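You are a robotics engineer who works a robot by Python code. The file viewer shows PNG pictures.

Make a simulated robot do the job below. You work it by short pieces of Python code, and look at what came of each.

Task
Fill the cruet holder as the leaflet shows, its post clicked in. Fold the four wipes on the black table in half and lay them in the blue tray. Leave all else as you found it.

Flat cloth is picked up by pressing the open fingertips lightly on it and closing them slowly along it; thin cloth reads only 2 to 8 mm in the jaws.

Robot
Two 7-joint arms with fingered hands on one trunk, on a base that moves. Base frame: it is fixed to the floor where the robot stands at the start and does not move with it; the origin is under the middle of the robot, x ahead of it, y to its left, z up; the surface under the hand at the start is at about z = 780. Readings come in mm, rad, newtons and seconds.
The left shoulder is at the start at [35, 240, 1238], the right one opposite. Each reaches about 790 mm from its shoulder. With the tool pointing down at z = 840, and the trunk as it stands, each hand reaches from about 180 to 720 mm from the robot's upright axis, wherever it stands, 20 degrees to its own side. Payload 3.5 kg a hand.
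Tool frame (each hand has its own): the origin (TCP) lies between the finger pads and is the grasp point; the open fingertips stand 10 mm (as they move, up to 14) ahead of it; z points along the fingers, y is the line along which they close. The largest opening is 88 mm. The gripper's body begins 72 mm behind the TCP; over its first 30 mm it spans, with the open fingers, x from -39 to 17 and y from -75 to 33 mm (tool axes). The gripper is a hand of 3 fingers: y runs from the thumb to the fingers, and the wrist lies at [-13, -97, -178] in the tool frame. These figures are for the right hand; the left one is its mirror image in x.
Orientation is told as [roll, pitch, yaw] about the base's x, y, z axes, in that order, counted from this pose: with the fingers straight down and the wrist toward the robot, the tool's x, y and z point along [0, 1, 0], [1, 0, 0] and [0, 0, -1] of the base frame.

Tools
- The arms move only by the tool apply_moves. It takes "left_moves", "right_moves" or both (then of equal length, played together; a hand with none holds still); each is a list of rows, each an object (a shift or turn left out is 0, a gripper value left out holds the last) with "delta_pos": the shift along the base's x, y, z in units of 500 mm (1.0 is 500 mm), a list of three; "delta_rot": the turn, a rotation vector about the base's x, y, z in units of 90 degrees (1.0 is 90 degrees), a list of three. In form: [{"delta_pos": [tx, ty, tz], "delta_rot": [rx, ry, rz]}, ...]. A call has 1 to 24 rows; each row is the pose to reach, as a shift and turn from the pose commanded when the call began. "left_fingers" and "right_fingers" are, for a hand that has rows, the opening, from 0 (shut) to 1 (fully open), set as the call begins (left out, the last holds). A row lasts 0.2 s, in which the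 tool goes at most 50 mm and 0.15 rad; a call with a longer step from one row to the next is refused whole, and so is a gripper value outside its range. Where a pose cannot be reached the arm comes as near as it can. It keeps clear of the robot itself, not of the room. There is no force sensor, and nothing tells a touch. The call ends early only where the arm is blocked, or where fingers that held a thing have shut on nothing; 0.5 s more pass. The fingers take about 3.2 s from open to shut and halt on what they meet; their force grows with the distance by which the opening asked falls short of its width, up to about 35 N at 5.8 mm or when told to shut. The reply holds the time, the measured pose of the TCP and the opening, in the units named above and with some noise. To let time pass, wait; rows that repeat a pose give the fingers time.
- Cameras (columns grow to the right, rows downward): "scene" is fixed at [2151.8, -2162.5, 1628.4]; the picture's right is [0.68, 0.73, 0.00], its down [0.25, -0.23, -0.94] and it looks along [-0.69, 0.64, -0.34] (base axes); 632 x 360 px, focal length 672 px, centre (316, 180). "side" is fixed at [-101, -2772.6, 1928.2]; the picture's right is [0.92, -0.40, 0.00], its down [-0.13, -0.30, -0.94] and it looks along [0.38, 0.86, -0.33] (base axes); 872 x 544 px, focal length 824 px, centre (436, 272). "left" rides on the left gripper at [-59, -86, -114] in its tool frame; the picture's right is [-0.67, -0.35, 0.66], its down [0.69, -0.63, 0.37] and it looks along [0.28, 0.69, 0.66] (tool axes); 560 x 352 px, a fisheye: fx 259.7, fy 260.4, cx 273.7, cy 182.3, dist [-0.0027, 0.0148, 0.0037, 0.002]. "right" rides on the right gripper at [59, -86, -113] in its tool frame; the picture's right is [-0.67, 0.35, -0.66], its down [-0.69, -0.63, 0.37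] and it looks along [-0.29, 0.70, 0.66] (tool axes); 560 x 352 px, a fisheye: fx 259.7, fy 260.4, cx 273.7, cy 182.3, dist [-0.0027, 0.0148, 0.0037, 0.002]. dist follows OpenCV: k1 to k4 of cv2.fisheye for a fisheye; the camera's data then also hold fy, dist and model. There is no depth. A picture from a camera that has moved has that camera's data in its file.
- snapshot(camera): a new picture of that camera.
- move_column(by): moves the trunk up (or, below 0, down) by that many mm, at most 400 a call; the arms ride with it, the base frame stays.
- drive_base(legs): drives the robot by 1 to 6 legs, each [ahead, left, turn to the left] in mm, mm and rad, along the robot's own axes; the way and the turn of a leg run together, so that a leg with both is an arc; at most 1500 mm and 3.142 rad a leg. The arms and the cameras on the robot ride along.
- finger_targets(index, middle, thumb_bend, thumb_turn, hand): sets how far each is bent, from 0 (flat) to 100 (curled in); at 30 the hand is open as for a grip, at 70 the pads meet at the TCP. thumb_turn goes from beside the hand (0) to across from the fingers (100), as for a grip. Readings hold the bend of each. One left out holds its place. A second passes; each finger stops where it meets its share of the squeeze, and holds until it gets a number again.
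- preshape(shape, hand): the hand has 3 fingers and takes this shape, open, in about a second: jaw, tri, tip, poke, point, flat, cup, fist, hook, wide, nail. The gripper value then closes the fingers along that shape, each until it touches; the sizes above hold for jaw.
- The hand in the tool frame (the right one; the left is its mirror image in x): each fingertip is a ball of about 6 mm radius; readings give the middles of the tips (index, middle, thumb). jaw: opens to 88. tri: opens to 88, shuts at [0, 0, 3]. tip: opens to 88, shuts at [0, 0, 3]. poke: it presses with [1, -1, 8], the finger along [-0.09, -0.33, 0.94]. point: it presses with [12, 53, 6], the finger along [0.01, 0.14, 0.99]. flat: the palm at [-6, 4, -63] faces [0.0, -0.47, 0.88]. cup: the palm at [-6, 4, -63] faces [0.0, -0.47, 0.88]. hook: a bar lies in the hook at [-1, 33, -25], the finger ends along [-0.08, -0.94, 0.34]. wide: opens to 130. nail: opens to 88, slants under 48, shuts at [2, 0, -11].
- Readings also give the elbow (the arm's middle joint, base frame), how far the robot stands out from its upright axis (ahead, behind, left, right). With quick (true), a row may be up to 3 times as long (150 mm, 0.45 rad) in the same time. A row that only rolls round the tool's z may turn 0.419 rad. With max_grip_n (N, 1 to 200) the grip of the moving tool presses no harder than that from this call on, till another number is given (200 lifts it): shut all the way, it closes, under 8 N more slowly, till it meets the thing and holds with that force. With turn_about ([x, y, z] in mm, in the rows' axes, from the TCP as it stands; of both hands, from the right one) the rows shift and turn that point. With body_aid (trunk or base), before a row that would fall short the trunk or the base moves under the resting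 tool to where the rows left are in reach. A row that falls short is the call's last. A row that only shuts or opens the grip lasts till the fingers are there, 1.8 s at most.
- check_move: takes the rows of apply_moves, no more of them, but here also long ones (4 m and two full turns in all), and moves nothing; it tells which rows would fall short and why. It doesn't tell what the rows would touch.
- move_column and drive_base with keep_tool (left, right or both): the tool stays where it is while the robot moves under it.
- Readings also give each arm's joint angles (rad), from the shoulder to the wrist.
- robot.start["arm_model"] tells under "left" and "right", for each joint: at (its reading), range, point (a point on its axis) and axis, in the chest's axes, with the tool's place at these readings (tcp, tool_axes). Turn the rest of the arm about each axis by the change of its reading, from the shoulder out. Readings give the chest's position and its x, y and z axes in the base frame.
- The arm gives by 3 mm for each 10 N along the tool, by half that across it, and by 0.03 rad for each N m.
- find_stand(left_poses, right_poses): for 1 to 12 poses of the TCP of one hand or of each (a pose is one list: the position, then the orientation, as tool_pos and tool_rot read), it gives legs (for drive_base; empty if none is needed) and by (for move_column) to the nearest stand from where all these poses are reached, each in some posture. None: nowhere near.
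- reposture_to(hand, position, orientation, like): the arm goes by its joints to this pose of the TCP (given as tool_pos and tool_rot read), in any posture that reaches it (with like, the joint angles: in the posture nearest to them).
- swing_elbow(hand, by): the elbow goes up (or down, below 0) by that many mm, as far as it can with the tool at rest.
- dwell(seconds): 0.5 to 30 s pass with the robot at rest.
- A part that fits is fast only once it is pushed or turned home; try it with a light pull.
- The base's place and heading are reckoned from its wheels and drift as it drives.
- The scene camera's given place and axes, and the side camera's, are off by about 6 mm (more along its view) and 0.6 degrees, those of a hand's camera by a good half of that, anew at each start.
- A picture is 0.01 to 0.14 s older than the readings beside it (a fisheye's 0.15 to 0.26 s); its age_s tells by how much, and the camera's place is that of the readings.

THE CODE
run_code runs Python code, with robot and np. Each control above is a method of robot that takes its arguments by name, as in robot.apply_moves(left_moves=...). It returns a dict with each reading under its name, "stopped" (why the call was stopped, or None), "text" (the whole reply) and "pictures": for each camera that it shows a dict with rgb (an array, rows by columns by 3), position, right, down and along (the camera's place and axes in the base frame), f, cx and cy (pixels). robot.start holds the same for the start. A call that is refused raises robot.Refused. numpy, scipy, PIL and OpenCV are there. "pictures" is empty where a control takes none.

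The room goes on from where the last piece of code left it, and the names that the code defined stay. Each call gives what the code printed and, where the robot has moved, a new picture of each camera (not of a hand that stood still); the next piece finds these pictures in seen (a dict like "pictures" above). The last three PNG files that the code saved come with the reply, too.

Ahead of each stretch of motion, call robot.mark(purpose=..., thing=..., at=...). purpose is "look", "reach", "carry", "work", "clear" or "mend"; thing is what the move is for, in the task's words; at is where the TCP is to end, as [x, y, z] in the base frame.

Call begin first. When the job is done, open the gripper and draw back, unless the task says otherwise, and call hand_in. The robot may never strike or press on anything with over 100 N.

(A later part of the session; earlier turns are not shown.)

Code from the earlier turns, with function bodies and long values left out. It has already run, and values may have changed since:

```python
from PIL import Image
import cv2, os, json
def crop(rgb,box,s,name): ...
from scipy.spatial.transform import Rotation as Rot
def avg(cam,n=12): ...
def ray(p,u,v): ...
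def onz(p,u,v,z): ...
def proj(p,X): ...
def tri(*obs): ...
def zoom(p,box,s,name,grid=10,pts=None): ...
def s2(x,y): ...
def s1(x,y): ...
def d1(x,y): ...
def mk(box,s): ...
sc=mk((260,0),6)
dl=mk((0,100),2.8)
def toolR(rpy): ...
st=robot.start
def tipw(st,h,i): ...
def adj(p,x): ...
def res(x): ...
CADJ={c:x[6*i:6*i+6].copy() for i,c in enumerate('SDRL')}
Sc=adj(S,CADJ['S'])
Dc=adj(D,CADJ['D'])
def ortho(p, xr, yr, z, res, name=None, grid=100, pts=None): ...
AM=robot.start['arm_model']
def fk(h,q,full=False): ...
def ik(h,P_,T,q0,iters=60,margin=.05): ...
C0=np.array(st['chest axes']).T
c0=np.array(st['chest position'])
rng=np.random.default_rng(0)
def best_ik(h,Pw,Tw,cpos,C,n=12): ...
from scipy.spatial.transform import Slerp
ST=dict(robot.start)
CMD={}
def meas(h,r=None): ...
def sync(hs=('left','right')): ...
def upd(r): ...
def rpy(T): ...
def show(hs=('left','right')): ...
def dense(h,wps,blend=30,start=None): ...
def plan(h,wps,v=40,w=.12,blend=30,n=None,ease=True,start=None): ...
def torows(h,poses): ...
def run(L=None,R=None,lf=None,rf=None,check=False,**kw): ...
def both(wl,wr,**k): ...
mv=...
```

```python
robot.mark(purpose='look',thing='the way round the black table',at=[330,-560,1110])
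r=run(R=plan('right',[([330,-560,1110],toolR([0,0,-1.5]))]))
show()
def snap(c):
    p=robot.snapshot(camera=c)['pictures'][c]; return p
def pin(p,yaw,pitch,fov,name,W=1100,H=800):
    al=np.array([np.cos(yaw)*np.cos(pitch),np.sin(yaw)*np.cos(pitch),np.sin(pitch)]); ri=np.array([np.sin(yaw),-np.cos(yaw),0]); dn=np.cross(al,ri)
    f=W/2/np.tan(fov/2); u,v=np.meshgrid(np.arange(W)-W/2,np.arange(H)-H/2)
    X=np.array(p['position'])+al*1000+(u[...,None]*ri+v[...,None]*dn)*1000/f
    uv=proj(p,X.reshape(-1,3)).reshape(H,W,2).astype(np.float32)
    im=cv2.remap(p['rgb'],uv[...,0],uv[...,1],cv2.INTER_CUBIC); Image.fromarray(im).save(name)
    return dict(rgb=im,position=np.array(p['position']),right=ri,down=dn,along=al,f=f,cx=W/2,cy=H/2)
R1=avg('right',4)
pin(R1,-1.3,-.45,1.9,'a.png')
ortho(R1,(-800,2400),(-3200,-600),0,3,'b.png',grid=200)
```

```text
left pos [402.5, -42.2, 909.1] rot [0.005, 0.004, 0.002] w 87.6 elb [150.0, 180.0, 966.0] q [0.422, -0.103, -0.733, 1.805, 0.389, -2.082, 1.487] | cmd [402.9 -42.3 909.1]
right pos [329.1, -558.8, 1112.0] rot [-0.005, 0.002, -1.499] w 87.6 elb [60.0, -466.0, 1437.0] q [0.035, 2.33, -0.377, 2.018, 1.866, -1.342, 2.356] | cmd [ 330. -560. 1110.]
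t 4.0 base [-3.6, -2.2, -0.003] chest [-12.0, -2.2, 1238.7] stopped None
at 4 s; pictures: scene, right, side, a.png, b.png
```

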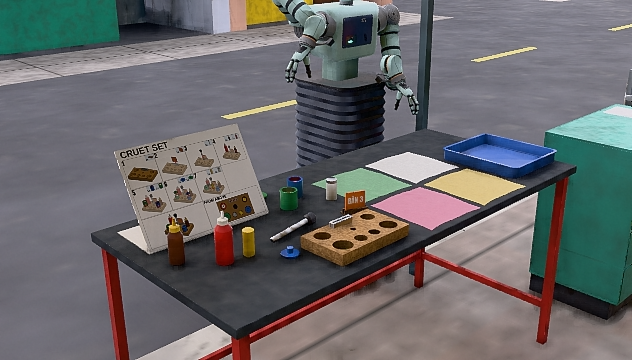

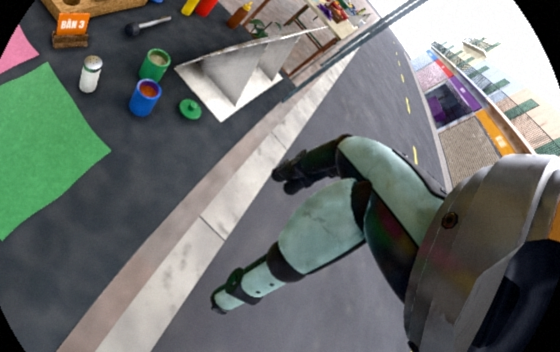

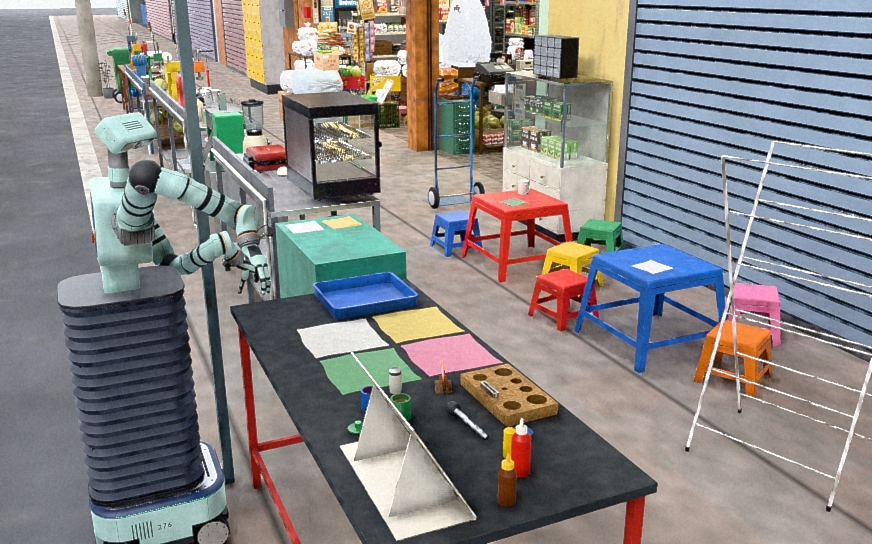

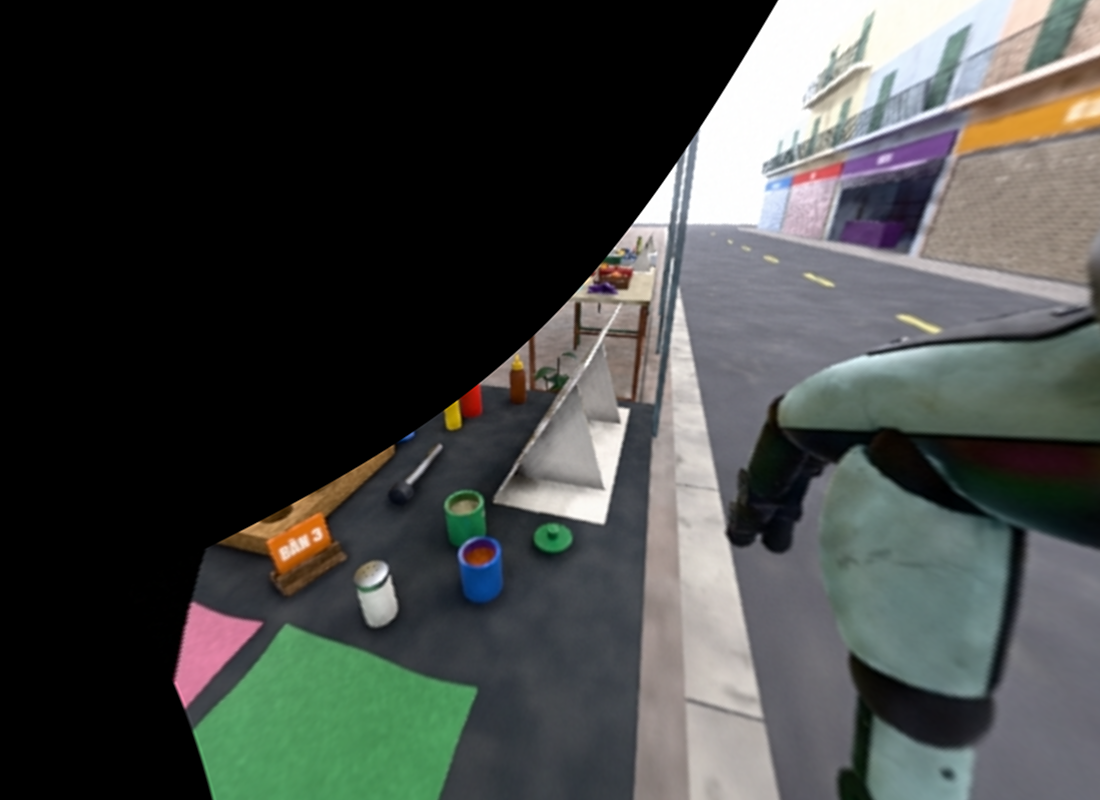

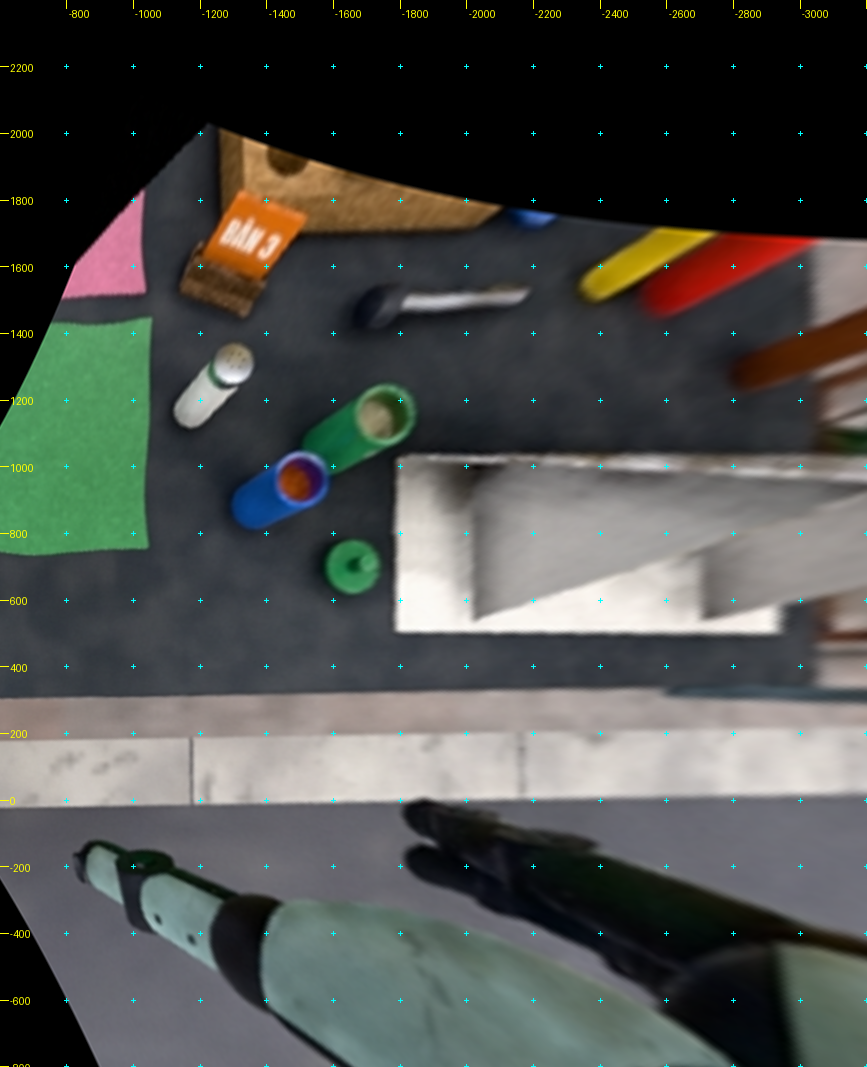

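```python
robot.mark(purpose='reach',thing='the cruet holder (drive round the table)',at=[230,-1960,1110])
r=upd(robot.drive_base(legs=[[-100,-1400,0]])); sync(); show()
R2=avg('right',4); L2=avg('left',4)
pin(R2,-1.3,-.55,1.9,'a.png')
ortho(R2,(-800,2400),(-3600,-1200),0,3,'b.png',grid=200)
```

```text
left pos [298.9, -1405.4, 908.9] rot [0.003, 0.003, -0.019] w 87.6 elb [50.0, -1179.0, 966.0] q [0.422, -0.101, -0.733, 1.806, 0.389, -2.082, 1.487] | cmd [  298.9 -1405.4   908.9]
right pos [215.0, -1920.6, 1112.4] rot [-0.007, 0.0, -1.52] w 87.6 elb [-52.0, -1823.0, 1437.0] q [0.033, 2.33, -0.375, 2.018, 1.868, -1.344, 2.356] | cmd [  215.  -1920.6  1112.4]
t 11.1 base [-101.3, -1354.7, -0.019] chest [-114.7, -1357.2, 1238.7] stopped None
at 11 s; pictures: scene, right, left, side, a.png, b.png
```

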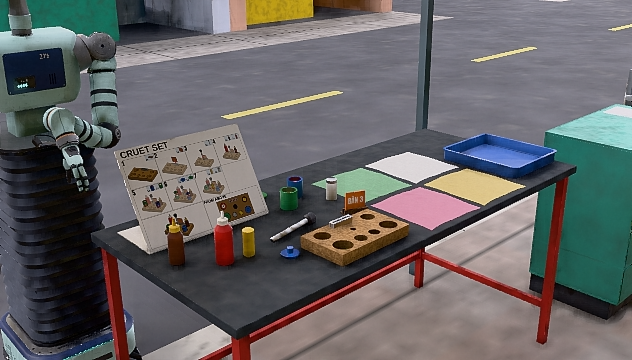

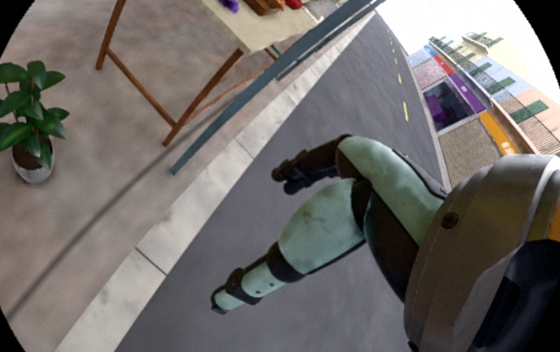

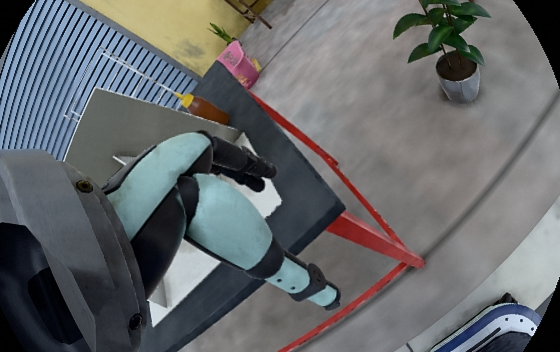

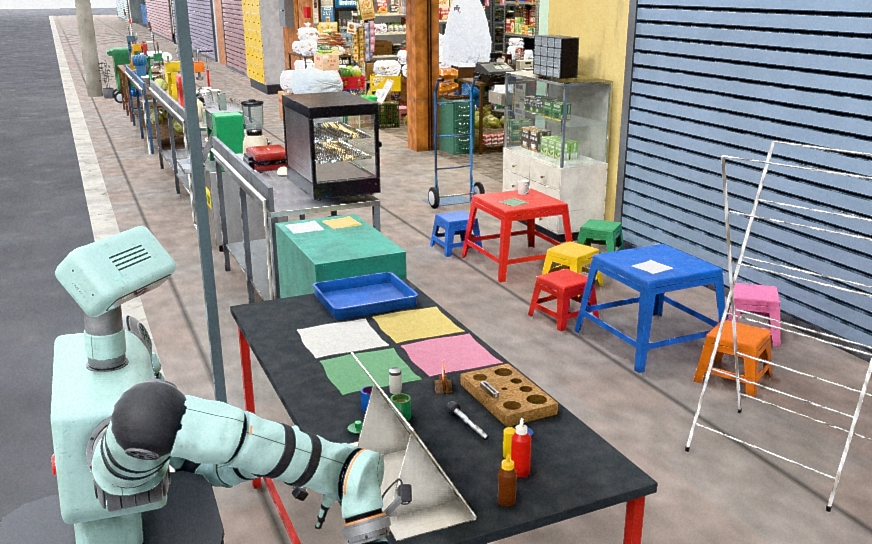

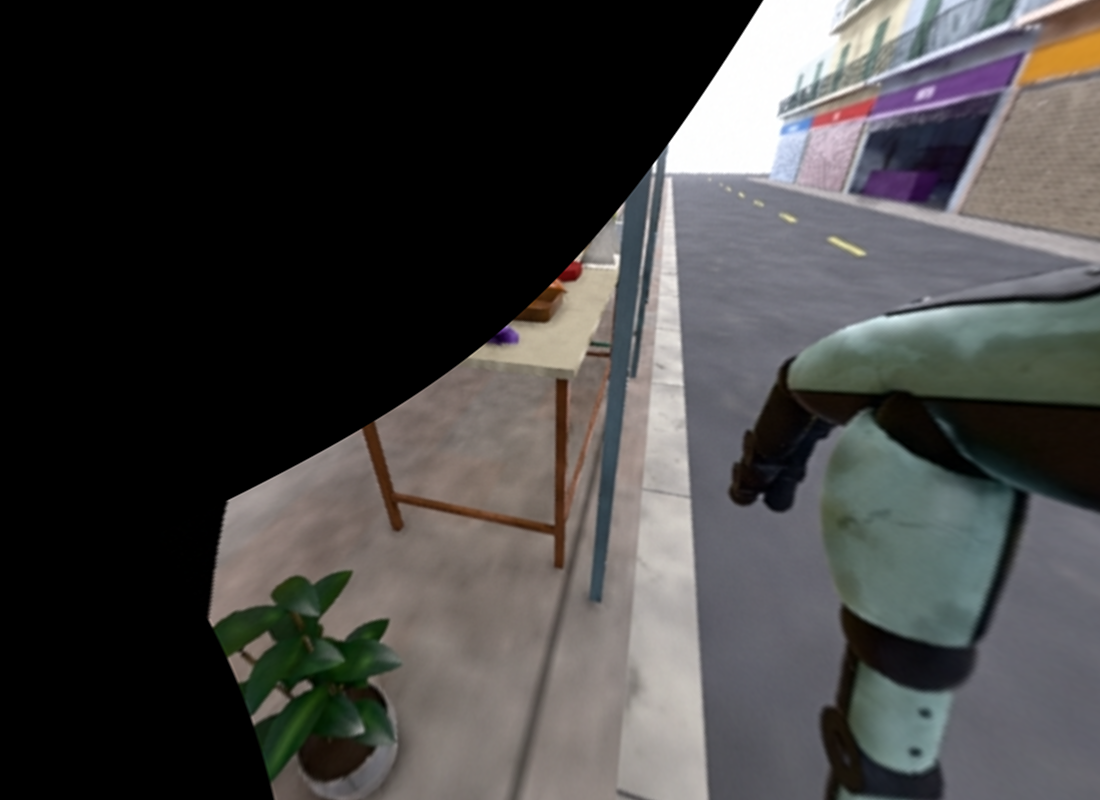

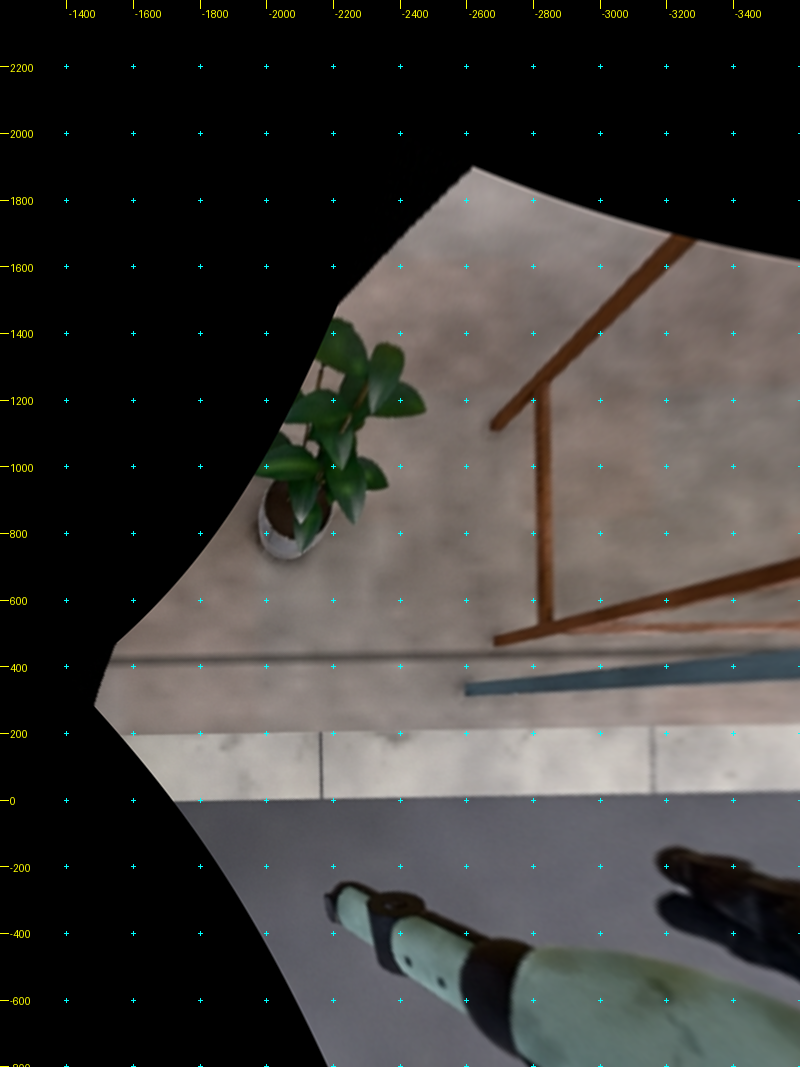

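```python
ortho(L2,(-200,2600),(-3200,-1000),0,3,'a.png',grid=200)
zoom(L2,(370,0,530,120),7,'b.png')
zoom(R2,(0,40,110,200),7,'c.png')
```

```text
at 11 s; pictures: a.png, b.png, c.png
```

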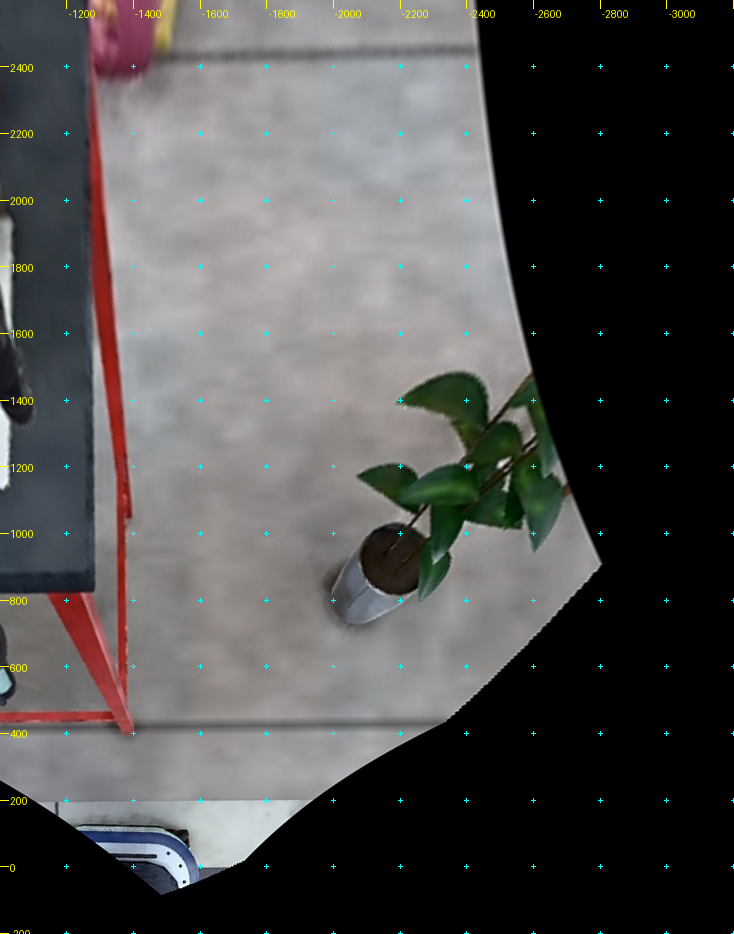

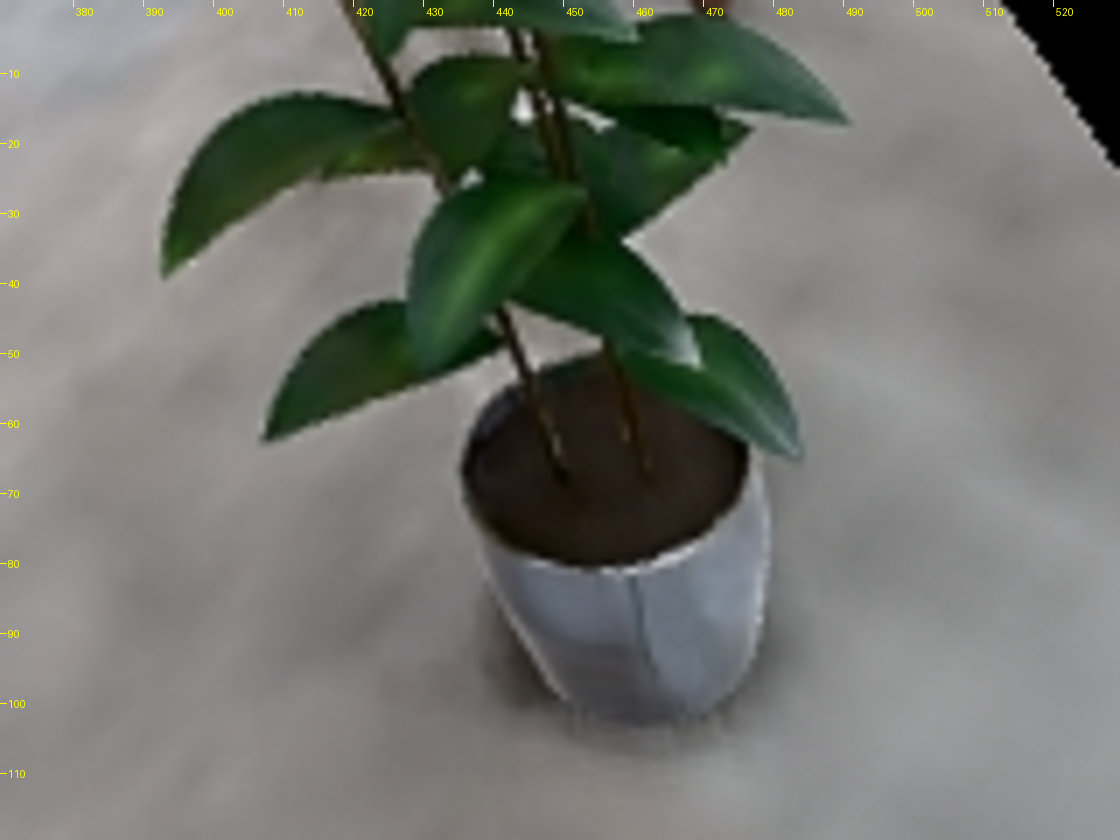

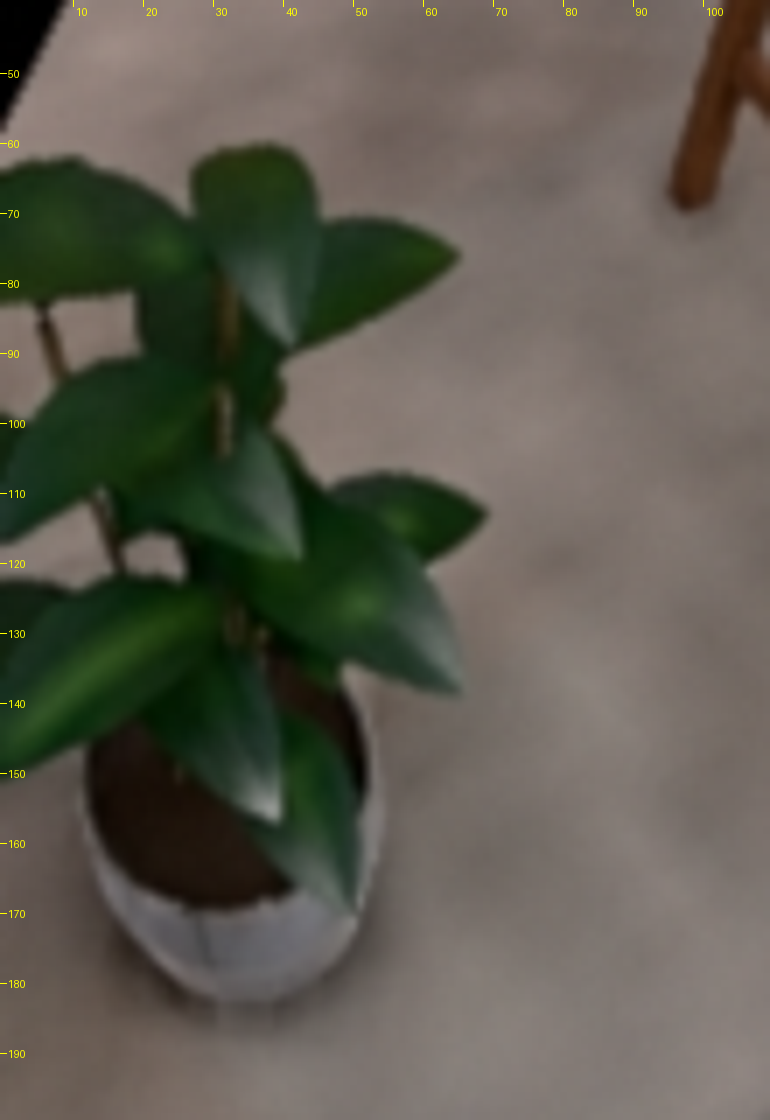

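```python
D2=avg('side',8); D2c=adj(D2,CADJ['D'])
zoom(D2,(80,0,480,400),3,'a.png',grid=20)
zoom(R2,(170,0,390,130),6,'b.png')
zoom(R1,(220,0,390,110),7,'c.png')
```

```text
at 11 s; pictures: a.png, b.png, c.png
```

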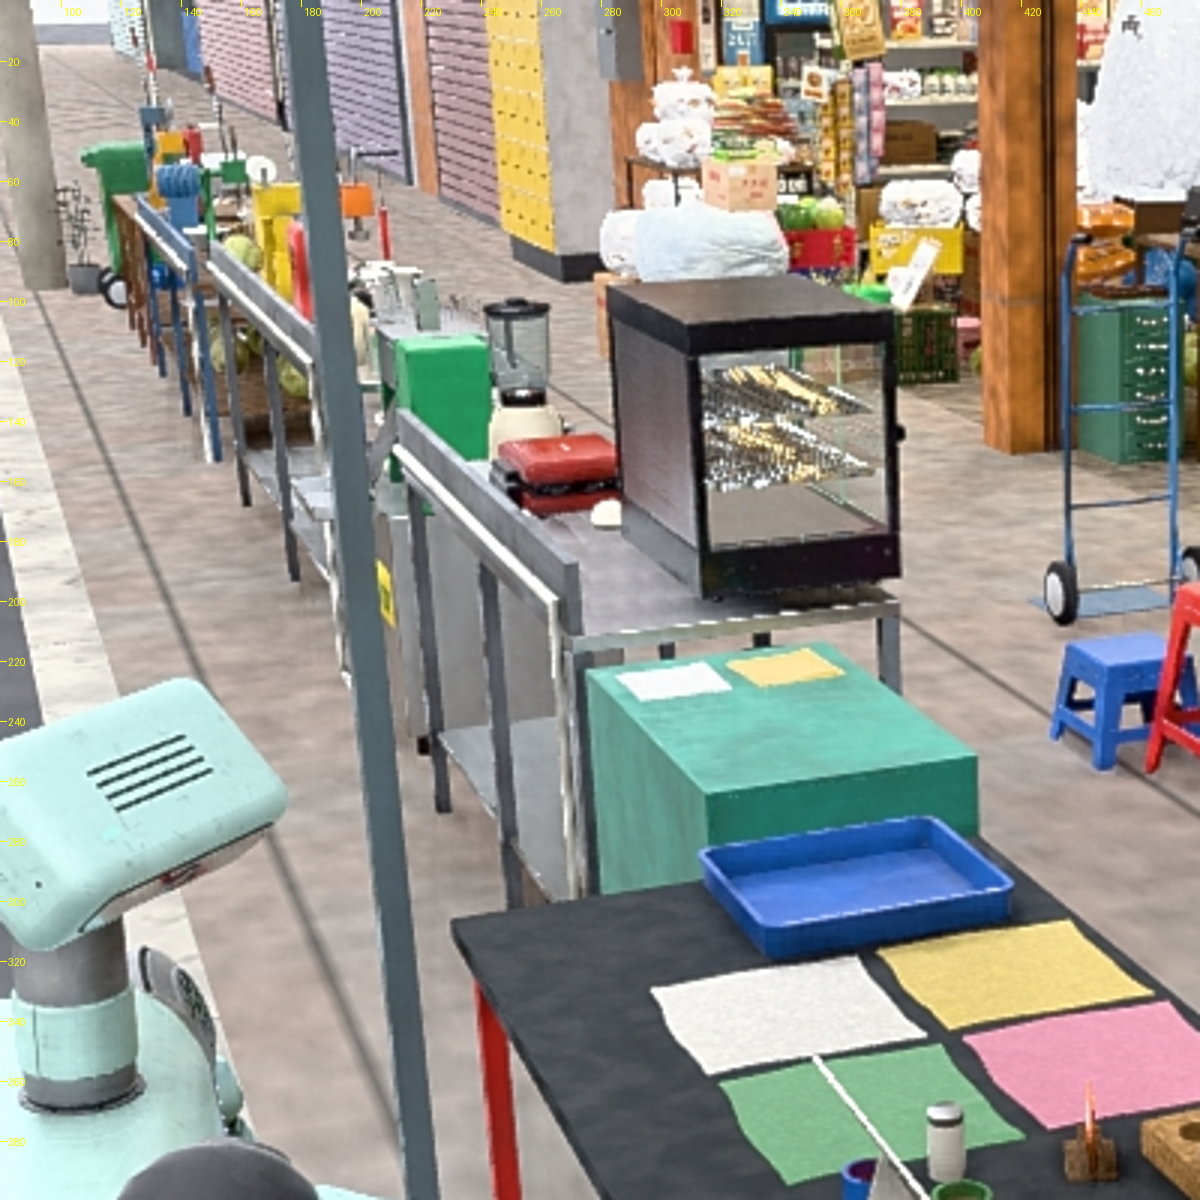

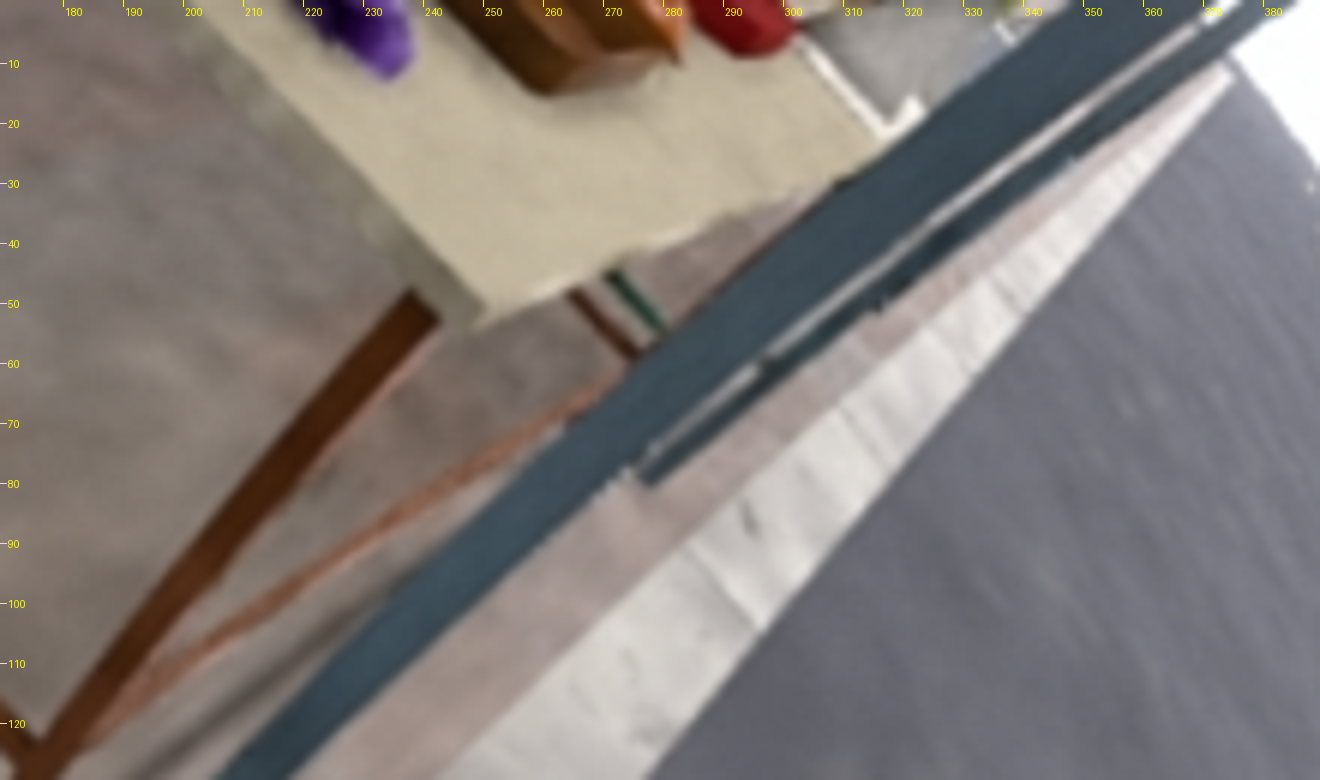

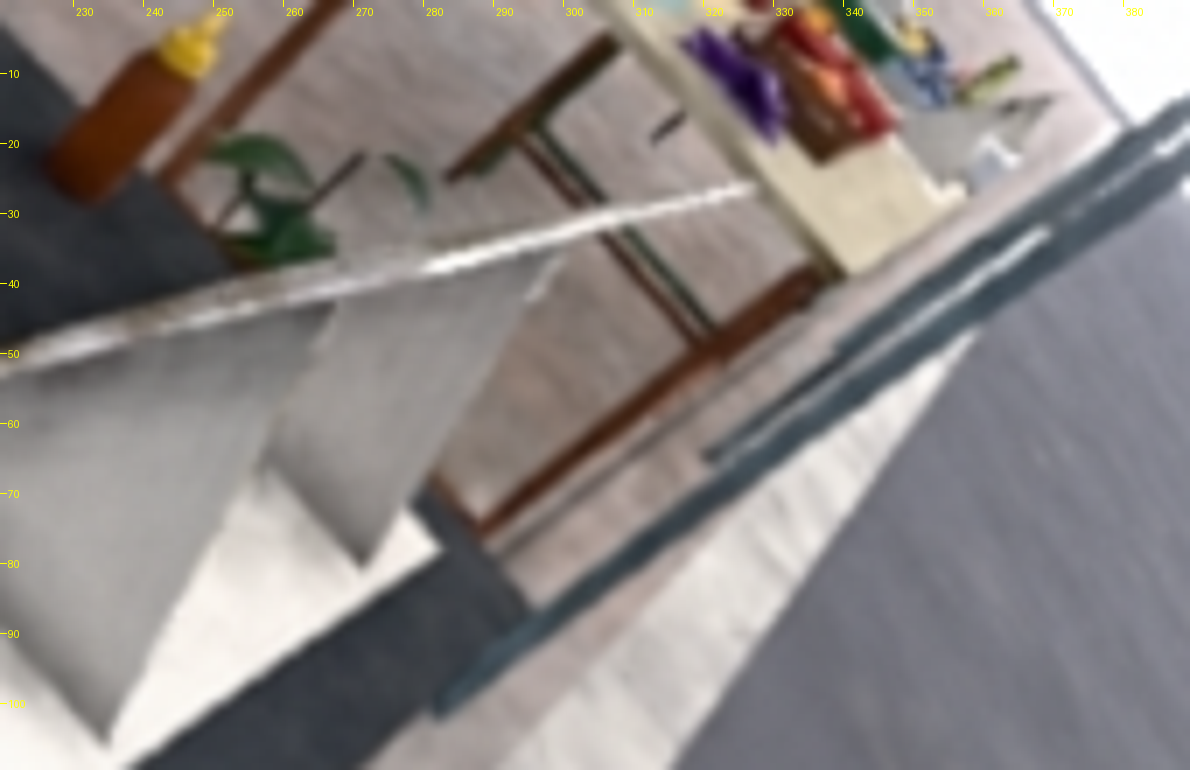

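```python
lb2=mk((370,0),7); rc2=mk((0,40),7)
for k,(a,b) in dict(D=((700,365),(280,822)),E=((802,462),(355,915)),F=((850,123),(462,694)),G=((752,130),(488,513)),H=((637,38),(302,558)),stem1=((565,480),(180,780)),potc=((606,462),(228,770))).items():
    print(k,tri((L2,*lb2(*a)),(R2,*rc2(*b))))
for k,a in dict(A=(163,277),B=(262,440),C=(425,370),Astem=(405,115),Bstem=(505,335),potL=(462,465)).items():
    print(k,[onz(L2,*lb2(*a),z).round(0).tolist() for z in(150,250,300,350,400,450,500)])
print(L2['position'])
S2=avg('scene',6); S2c=adj(S2,CADJ['S'])
zoom(S2,(0,180,180,360),6,'a.png')
ortho(L2,(-100,300),(-1700,-1100),220,.6,'b.png',grid=50)
zoom(L2,(190,50,450,352),4,'c.png',grid=20)
```

```text
D (array([  679.6, -2027.2,   334.1]), [2.6752150205623684, 2.675215020562335])
E (array([  636.8, -2042.3,   276.5]), [1.070512727930771, 1.0705127279307334])
F (array([  626.3, -2106.3,   444.6]), [0.4404790641956411, 0.44047906419579325])
G (array([  774.4, -2231.4,   305.8]), [0.20548485885349893, 0.205484858853486])
H (array([  703.9, -2066.8,   494.4]), [2.7748273239069396, 2.774827323907029])
stem1 (array([  803.5, -2027. ,   186. ]), [0.34854778335927283, 0.34854778335916997])
potc (array([  792.4, -2054.2,   182.6]), [0.22795329300270437, 0.2279532930027505])
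A [[1221.0, -2082.0, 150.0], [1106.0, -2011.0, 250.0], [1048.0, -1975.0, 300.0], [990.0, -1940.0, 350.0], [932.0, -1904.0, 400.0], [874.0, -1869.0, 450.0], [817.0, -1833.0, 500.0]]
B [[1035.0, -1981.0, 150.0], [941.0, -1921.0, 250.0], [894.0, -1891.0, 300.0], [847.0, -1862.0, 350.0], [799.0, -1832.0, 400.0], [752.0, -1802.0, 450.0], [705.0, -1772.0, 500.0]]
C [[971.0, -2087.0, 150.0], [884.0, -2015.0, 250.0], [840.0, -1979.0, 300.0], [797.0, -1943.0, 350.0], [753.0, -1908.0, 400.0], [710.0, -1872.0, 450.0], [666.0, -1836.0, 500.0]]
Astem [[1151.0, -2313.0, 150.0], [1044.0, -2216.0, 250.0], [990.0, -2167.0, 300.0], [936.0, -2118.0, 350.0], [882.0, -2069.0, 400.0], [829.0, -2020.0, 450.0], [775.0, -1972.0, 500.0]]
Bstem [[940.0, -2140.0, 150.0], [856.0, -2062.0, 250.0], [815.0, -2023.0, 300.0], [773.0, -1984.0, 350.0], [731.0, -1946.0, 400.0], [690.0, -1907.0, 450.0], [648.0, -1868.0, 500.0]]
potL [[896.0, -2028.0, 150.0], [818.0, -1963.0, 250.0], [778.0, -1931.0, 300.0], [739.0, -1898.0, 350.0], [700.0, -1866.0, 400.0], [661.0, -1833.0, 450.0], [622.0, -1801.0, 500.0]]
[  212.3 -1461.1  1022.5]
at 11 s; pictures: a.png, b.png, c.png
```

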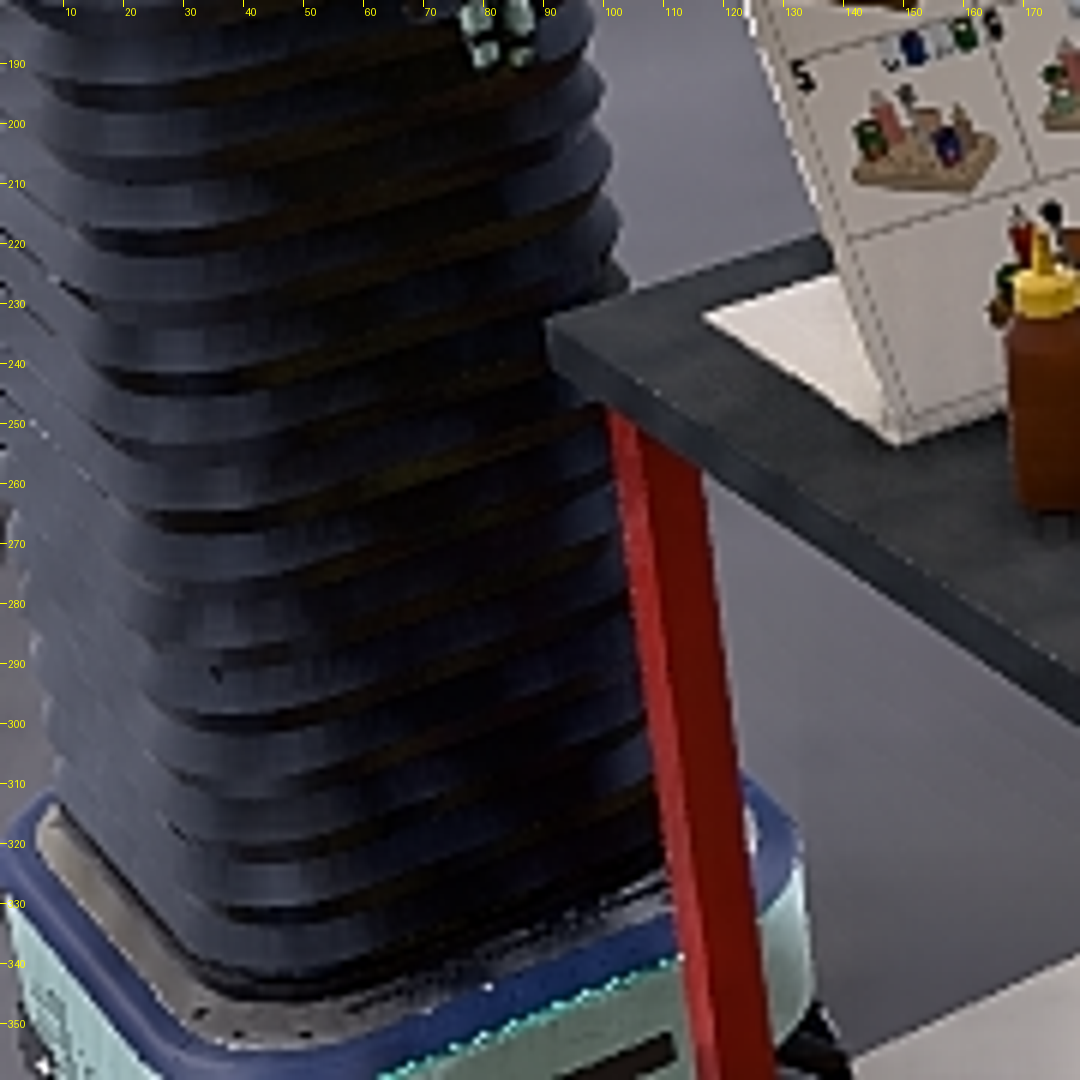

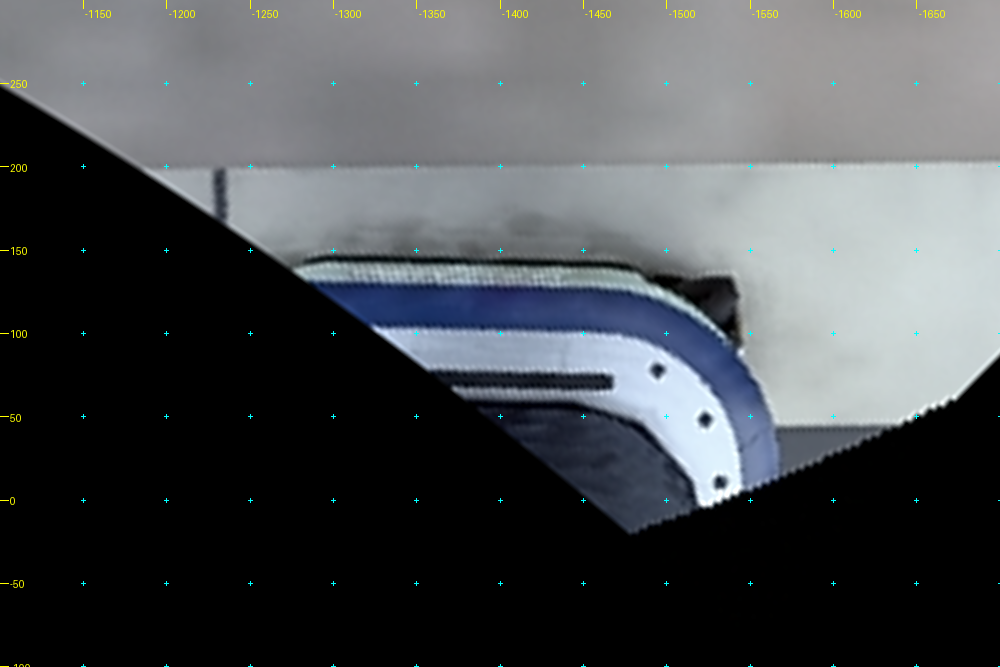

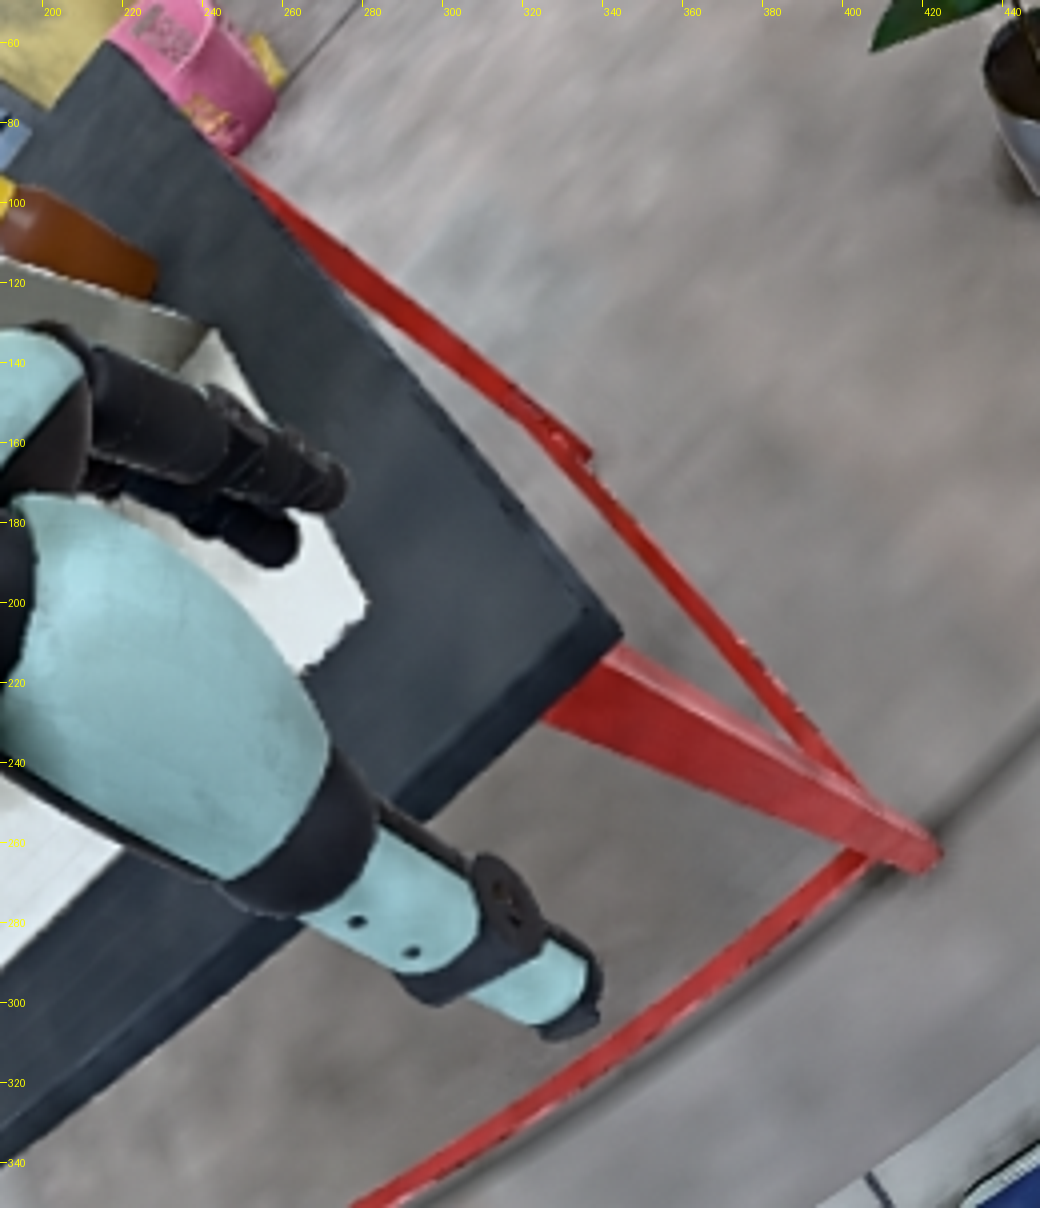

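```python
def swivel(h,q):
    p,T,pts,ax=fk(h,q,True); s,e,w=pts[1],pts[3],pts[5]
    n=(w-s)/np.linalg.norm(w-s); dn=np.array([0,0,-1.]); dn=dn-n*(n@dn); dn/=np.linalg.norm(dn); o=np.cross(dn,n)*(1 if h=='right' else -1)
    v=e-s; return np.degrees(np.arctan2(v@o,v@dn))
def family(h,Pw,Tw,dz=0,n=40):
    out=best_ik(h,Pw,Tw,c0+[0,0,dz],C0,n); rg=np.array(AM[h]['range'])
    return sorted([(round(swivel(h,q)),round(float(np.minimum(q-rg[:,0],rg[:,1]-q).min()),2),q) for q in out],key=lambda t:t[0])
def pf(h,Pw,Tw,dz=0,n=40):
    F=family(h,Pw,Tw,dz,n); print(h,Pw,np.round(rpy(Tw),2).tolist(),dz); last=-999
    for s,m,q in F:
        if q[5]<0.3 and abs(s-last)>14:
            last=s; print('   ',s,m,np.round(q,2).tolist(),(c0+[0,0,dz]+C0@fk(h,q,True)[2][3]).round(0))
print(swivel('left',st['left_joint angles']),swivel('right',st['right_joint angles']))
pf('left',[450,230,1110],toolR([0,0,0]))
pf('left',[530,60,795],toolR([0,0,0]),-150)
pf('left',[310,-30,860],toolR([0,0,0]),-150)
pf('left',[594,442,880],toolR([0,0,0]),-150)
```

```text
12.909361918605791 143.54330064477273
left [450, 230, 1110] [0.0, 0.0, 0.0] 0
    74 0.29 [0.93, 1.18, -0.57, 2.22, 1.63, -1.93, 1.69] [ 218.  481. 1201.]
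    103 0.27 [1.57, 1.44, -1.4, 2.24, 1.53, -1.38, 1.68] [ 202.  484. 1329.]
    132 0.05 [-0.75, 2.52, 0.78, 2.1, 1.54, -0.84, 1.61] [ 173.  418. 1427.]
left [530, 60, 795] [0.0, 0.0, 0.0] -150
    -14 0.06 [0.57, -0.34, -0.0, 1.63, 0.15, -1.78, 0.69] [179. 124. 848.]
    15 0.42 [0.63, 0.02, -0.34, 1.63, 0.54, -1.91, 1.12] [217. 214. 847.]
    45 0.74 [0.8, 0.34, -0.69, 1.64, 0.85, -1.86, 1.49] [263. 290. 893.]
    61 0.86 [0.94, 0.49, -0.9, 1.65, 0.97, -1.76, 1.64] [288. 318. 935.]
    133 0.49 [1.81, 0.56, -2.08, 1.66, 1.19, -0.97, 2.16] [ 343.  268. 1163.]
    159 0.13 [2.05, 0.35, -2.44, 1.65, 1.14, -0.63, 2.37] [ 329.  194. 1212.]
left [310, -30, 860] [0.0, 0.0, 0.0] -150
    -4 0.05 [0.21, -0.35, -0.82, 2.19, 0.43, -2.66, 1.55] [ 84. 114. 817.]
    99 0.05 [1.59, 0.38, -1.51, 2.24, 1.66, -2.2, 2.95] [ 350.  229. 1094.]
    119 0.07 [1.89, 0.37, -1.72, 2.24, 1.58, -1.8, 2.93] [ 339.  199. 1179.]
    140 0.06 [2.19, 0.29, -1.92, 2.23, 1.51, -1.42, 2.94] [ 303.  152. 1252.]
left [594, 442, 880] [0.0, 0.0, 0.0] -150
    -131 0.06 [1.91, 0.37, 2.51, 1.28, -1.08, -1.0, -1.19] [ 341.  247. 1180.]
    -44 0.55 [1.13, 0.14, 1.15, 1.3, 0.28, -1.88, -0.22] [316. 252. 964.]
    -28 0.63 [1.0, 0.23, 0.9, 1.29, 0.52, -1.93, -0.02] [299. 284. 939.]
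    -9 0.77 [0.87, 0.37, 0.63, 1.28, 0.78, -1.93, 0.18] [277. 327. 924.]
    23 1.07 [0.75, 0.67, 0.2, 1.27, 1.12, -1.75, 0.41] [242. 402. 936.]
    78 1.23 [0.9, 1.2, -0.69, 1.28, 1.55, -1.17, 0.56] [ 211.  485. 1046.]
    113 0.88 [1.46, 1.35, -1.69, 1.3, 1.85, -0.7, 0.49] [ 224.  477. 1144.]
    131 0.37 [1.76, 1.28, -2.19, 1.29, 2.12, -0.48, 0.32] [ 239.  454. 1186.]
at 11 s; pictures: none, as the robot has not moved
```

```python
o,d=ray(R1,220+362/7,155/7); print('plant top',o+d*(-2070-o[1])/d[1])
lc=mk((190,50),4)
print(onz(L2,*lc(110,42),779),onz(L2,*lc(585,600),779),onz(L2,*lc(943,855),0),onz(L2,*lc(592,460),0))
r=upd(robot.drive_base(legs=[[0,-305,0.025]])); sync(); show()
def base():
    x,y,h=ST['robot x, y, heading']; return np.array([x,y,0.]),h
def r2w(a,l,z):
    b,h=base(); return b+np.array([a*np.cos(h)-l*np.sin(h),a*np.sin(h)+l*np.cos(h),z])
def chest(): return np.array(ST['chest position'],float),np.array(ST['chest axes']).T
cp,CC=chest()
Pw=r2w(450,215,1115);Tw=toolR([0,0,base()[1]])
q,ep,er=ik('left',CC.T@(Pw-cp),CC.T@Tw,[1.2,1.3,-.95,2.2,1.6,-1.65,1.69]); print(np.round(q,2).tolist(),ep,er,swivel('left',q))
q0=np.array(ST['left_joint angles'])
for t in np.linspace(0,1,6):
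    p,T,pts,ax=fk('left',q0+t*(q-q0),True); print(cp+CC@p,cp+CC@pts[3])
L3=avg('left',4)
ortho(L3,(-100,1700),(-2500,-1200),0,1.5,'a.png',grid=100)
```

```text
plant top [  785.3 -2070.    637.7]
[ 1061.9 -1406.6   779. ] [  375.9 -1415.3   779. ] [  397.3 -1398.8     0. ] [ 1042.7 -1386.5    -0. ]
left pos [297.5, -1686.4, 909.1] rot [0.005, 0.004, 0.007] w 87.6 elb [44.0, -1465.0, 966.0] q [0.422, -0.103, -0.733, 1.806, 0.389, -2.082, 1.487] | cmd [  297.5 -1686.4   909.1]
right pos [227.0, -2203.8, 1111.4] rot [-0.005, 0.003, -1.494] w 87.6 elb [-42.0, -2111.0, 1437.0] q [0.035, 2.33, -0.375, 2.018, 1.868, -1.344, 2.356] | cmd [  227.  -2203.8  1111.4]
t 13.8 base [-105.2, -1648.0, 0.005] chest [-117.2, -1649.5, 1238.7] stopped None
[1.23, 1.31, -0.95, 2.23, 1.6, -1.69, 1.74] 0.0025753174743945416 1.2068140633073107e-05 89.06979832952631
[  296.4 -1684.9   911. ] [   43.6 -1465.9   965.9]
[  331.7 -1644.1   928.7] [   97.9 -1390.3   988.9]
[  357.9 -1594.9   960.8] [  140.5 -1318.8  1040.7]
[  370.7 -1539.6  1005.3] [  161.  -1255.6  1113. ]
[  366.6 -1482.8  1058.5] [  152.7 -1203.6  1193.8]
[  343.7 -1430.7  1115. ] [  114.2 -1164.6  1269.5]
at 14 s; pictures: scene, right, left, side, a.png
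```

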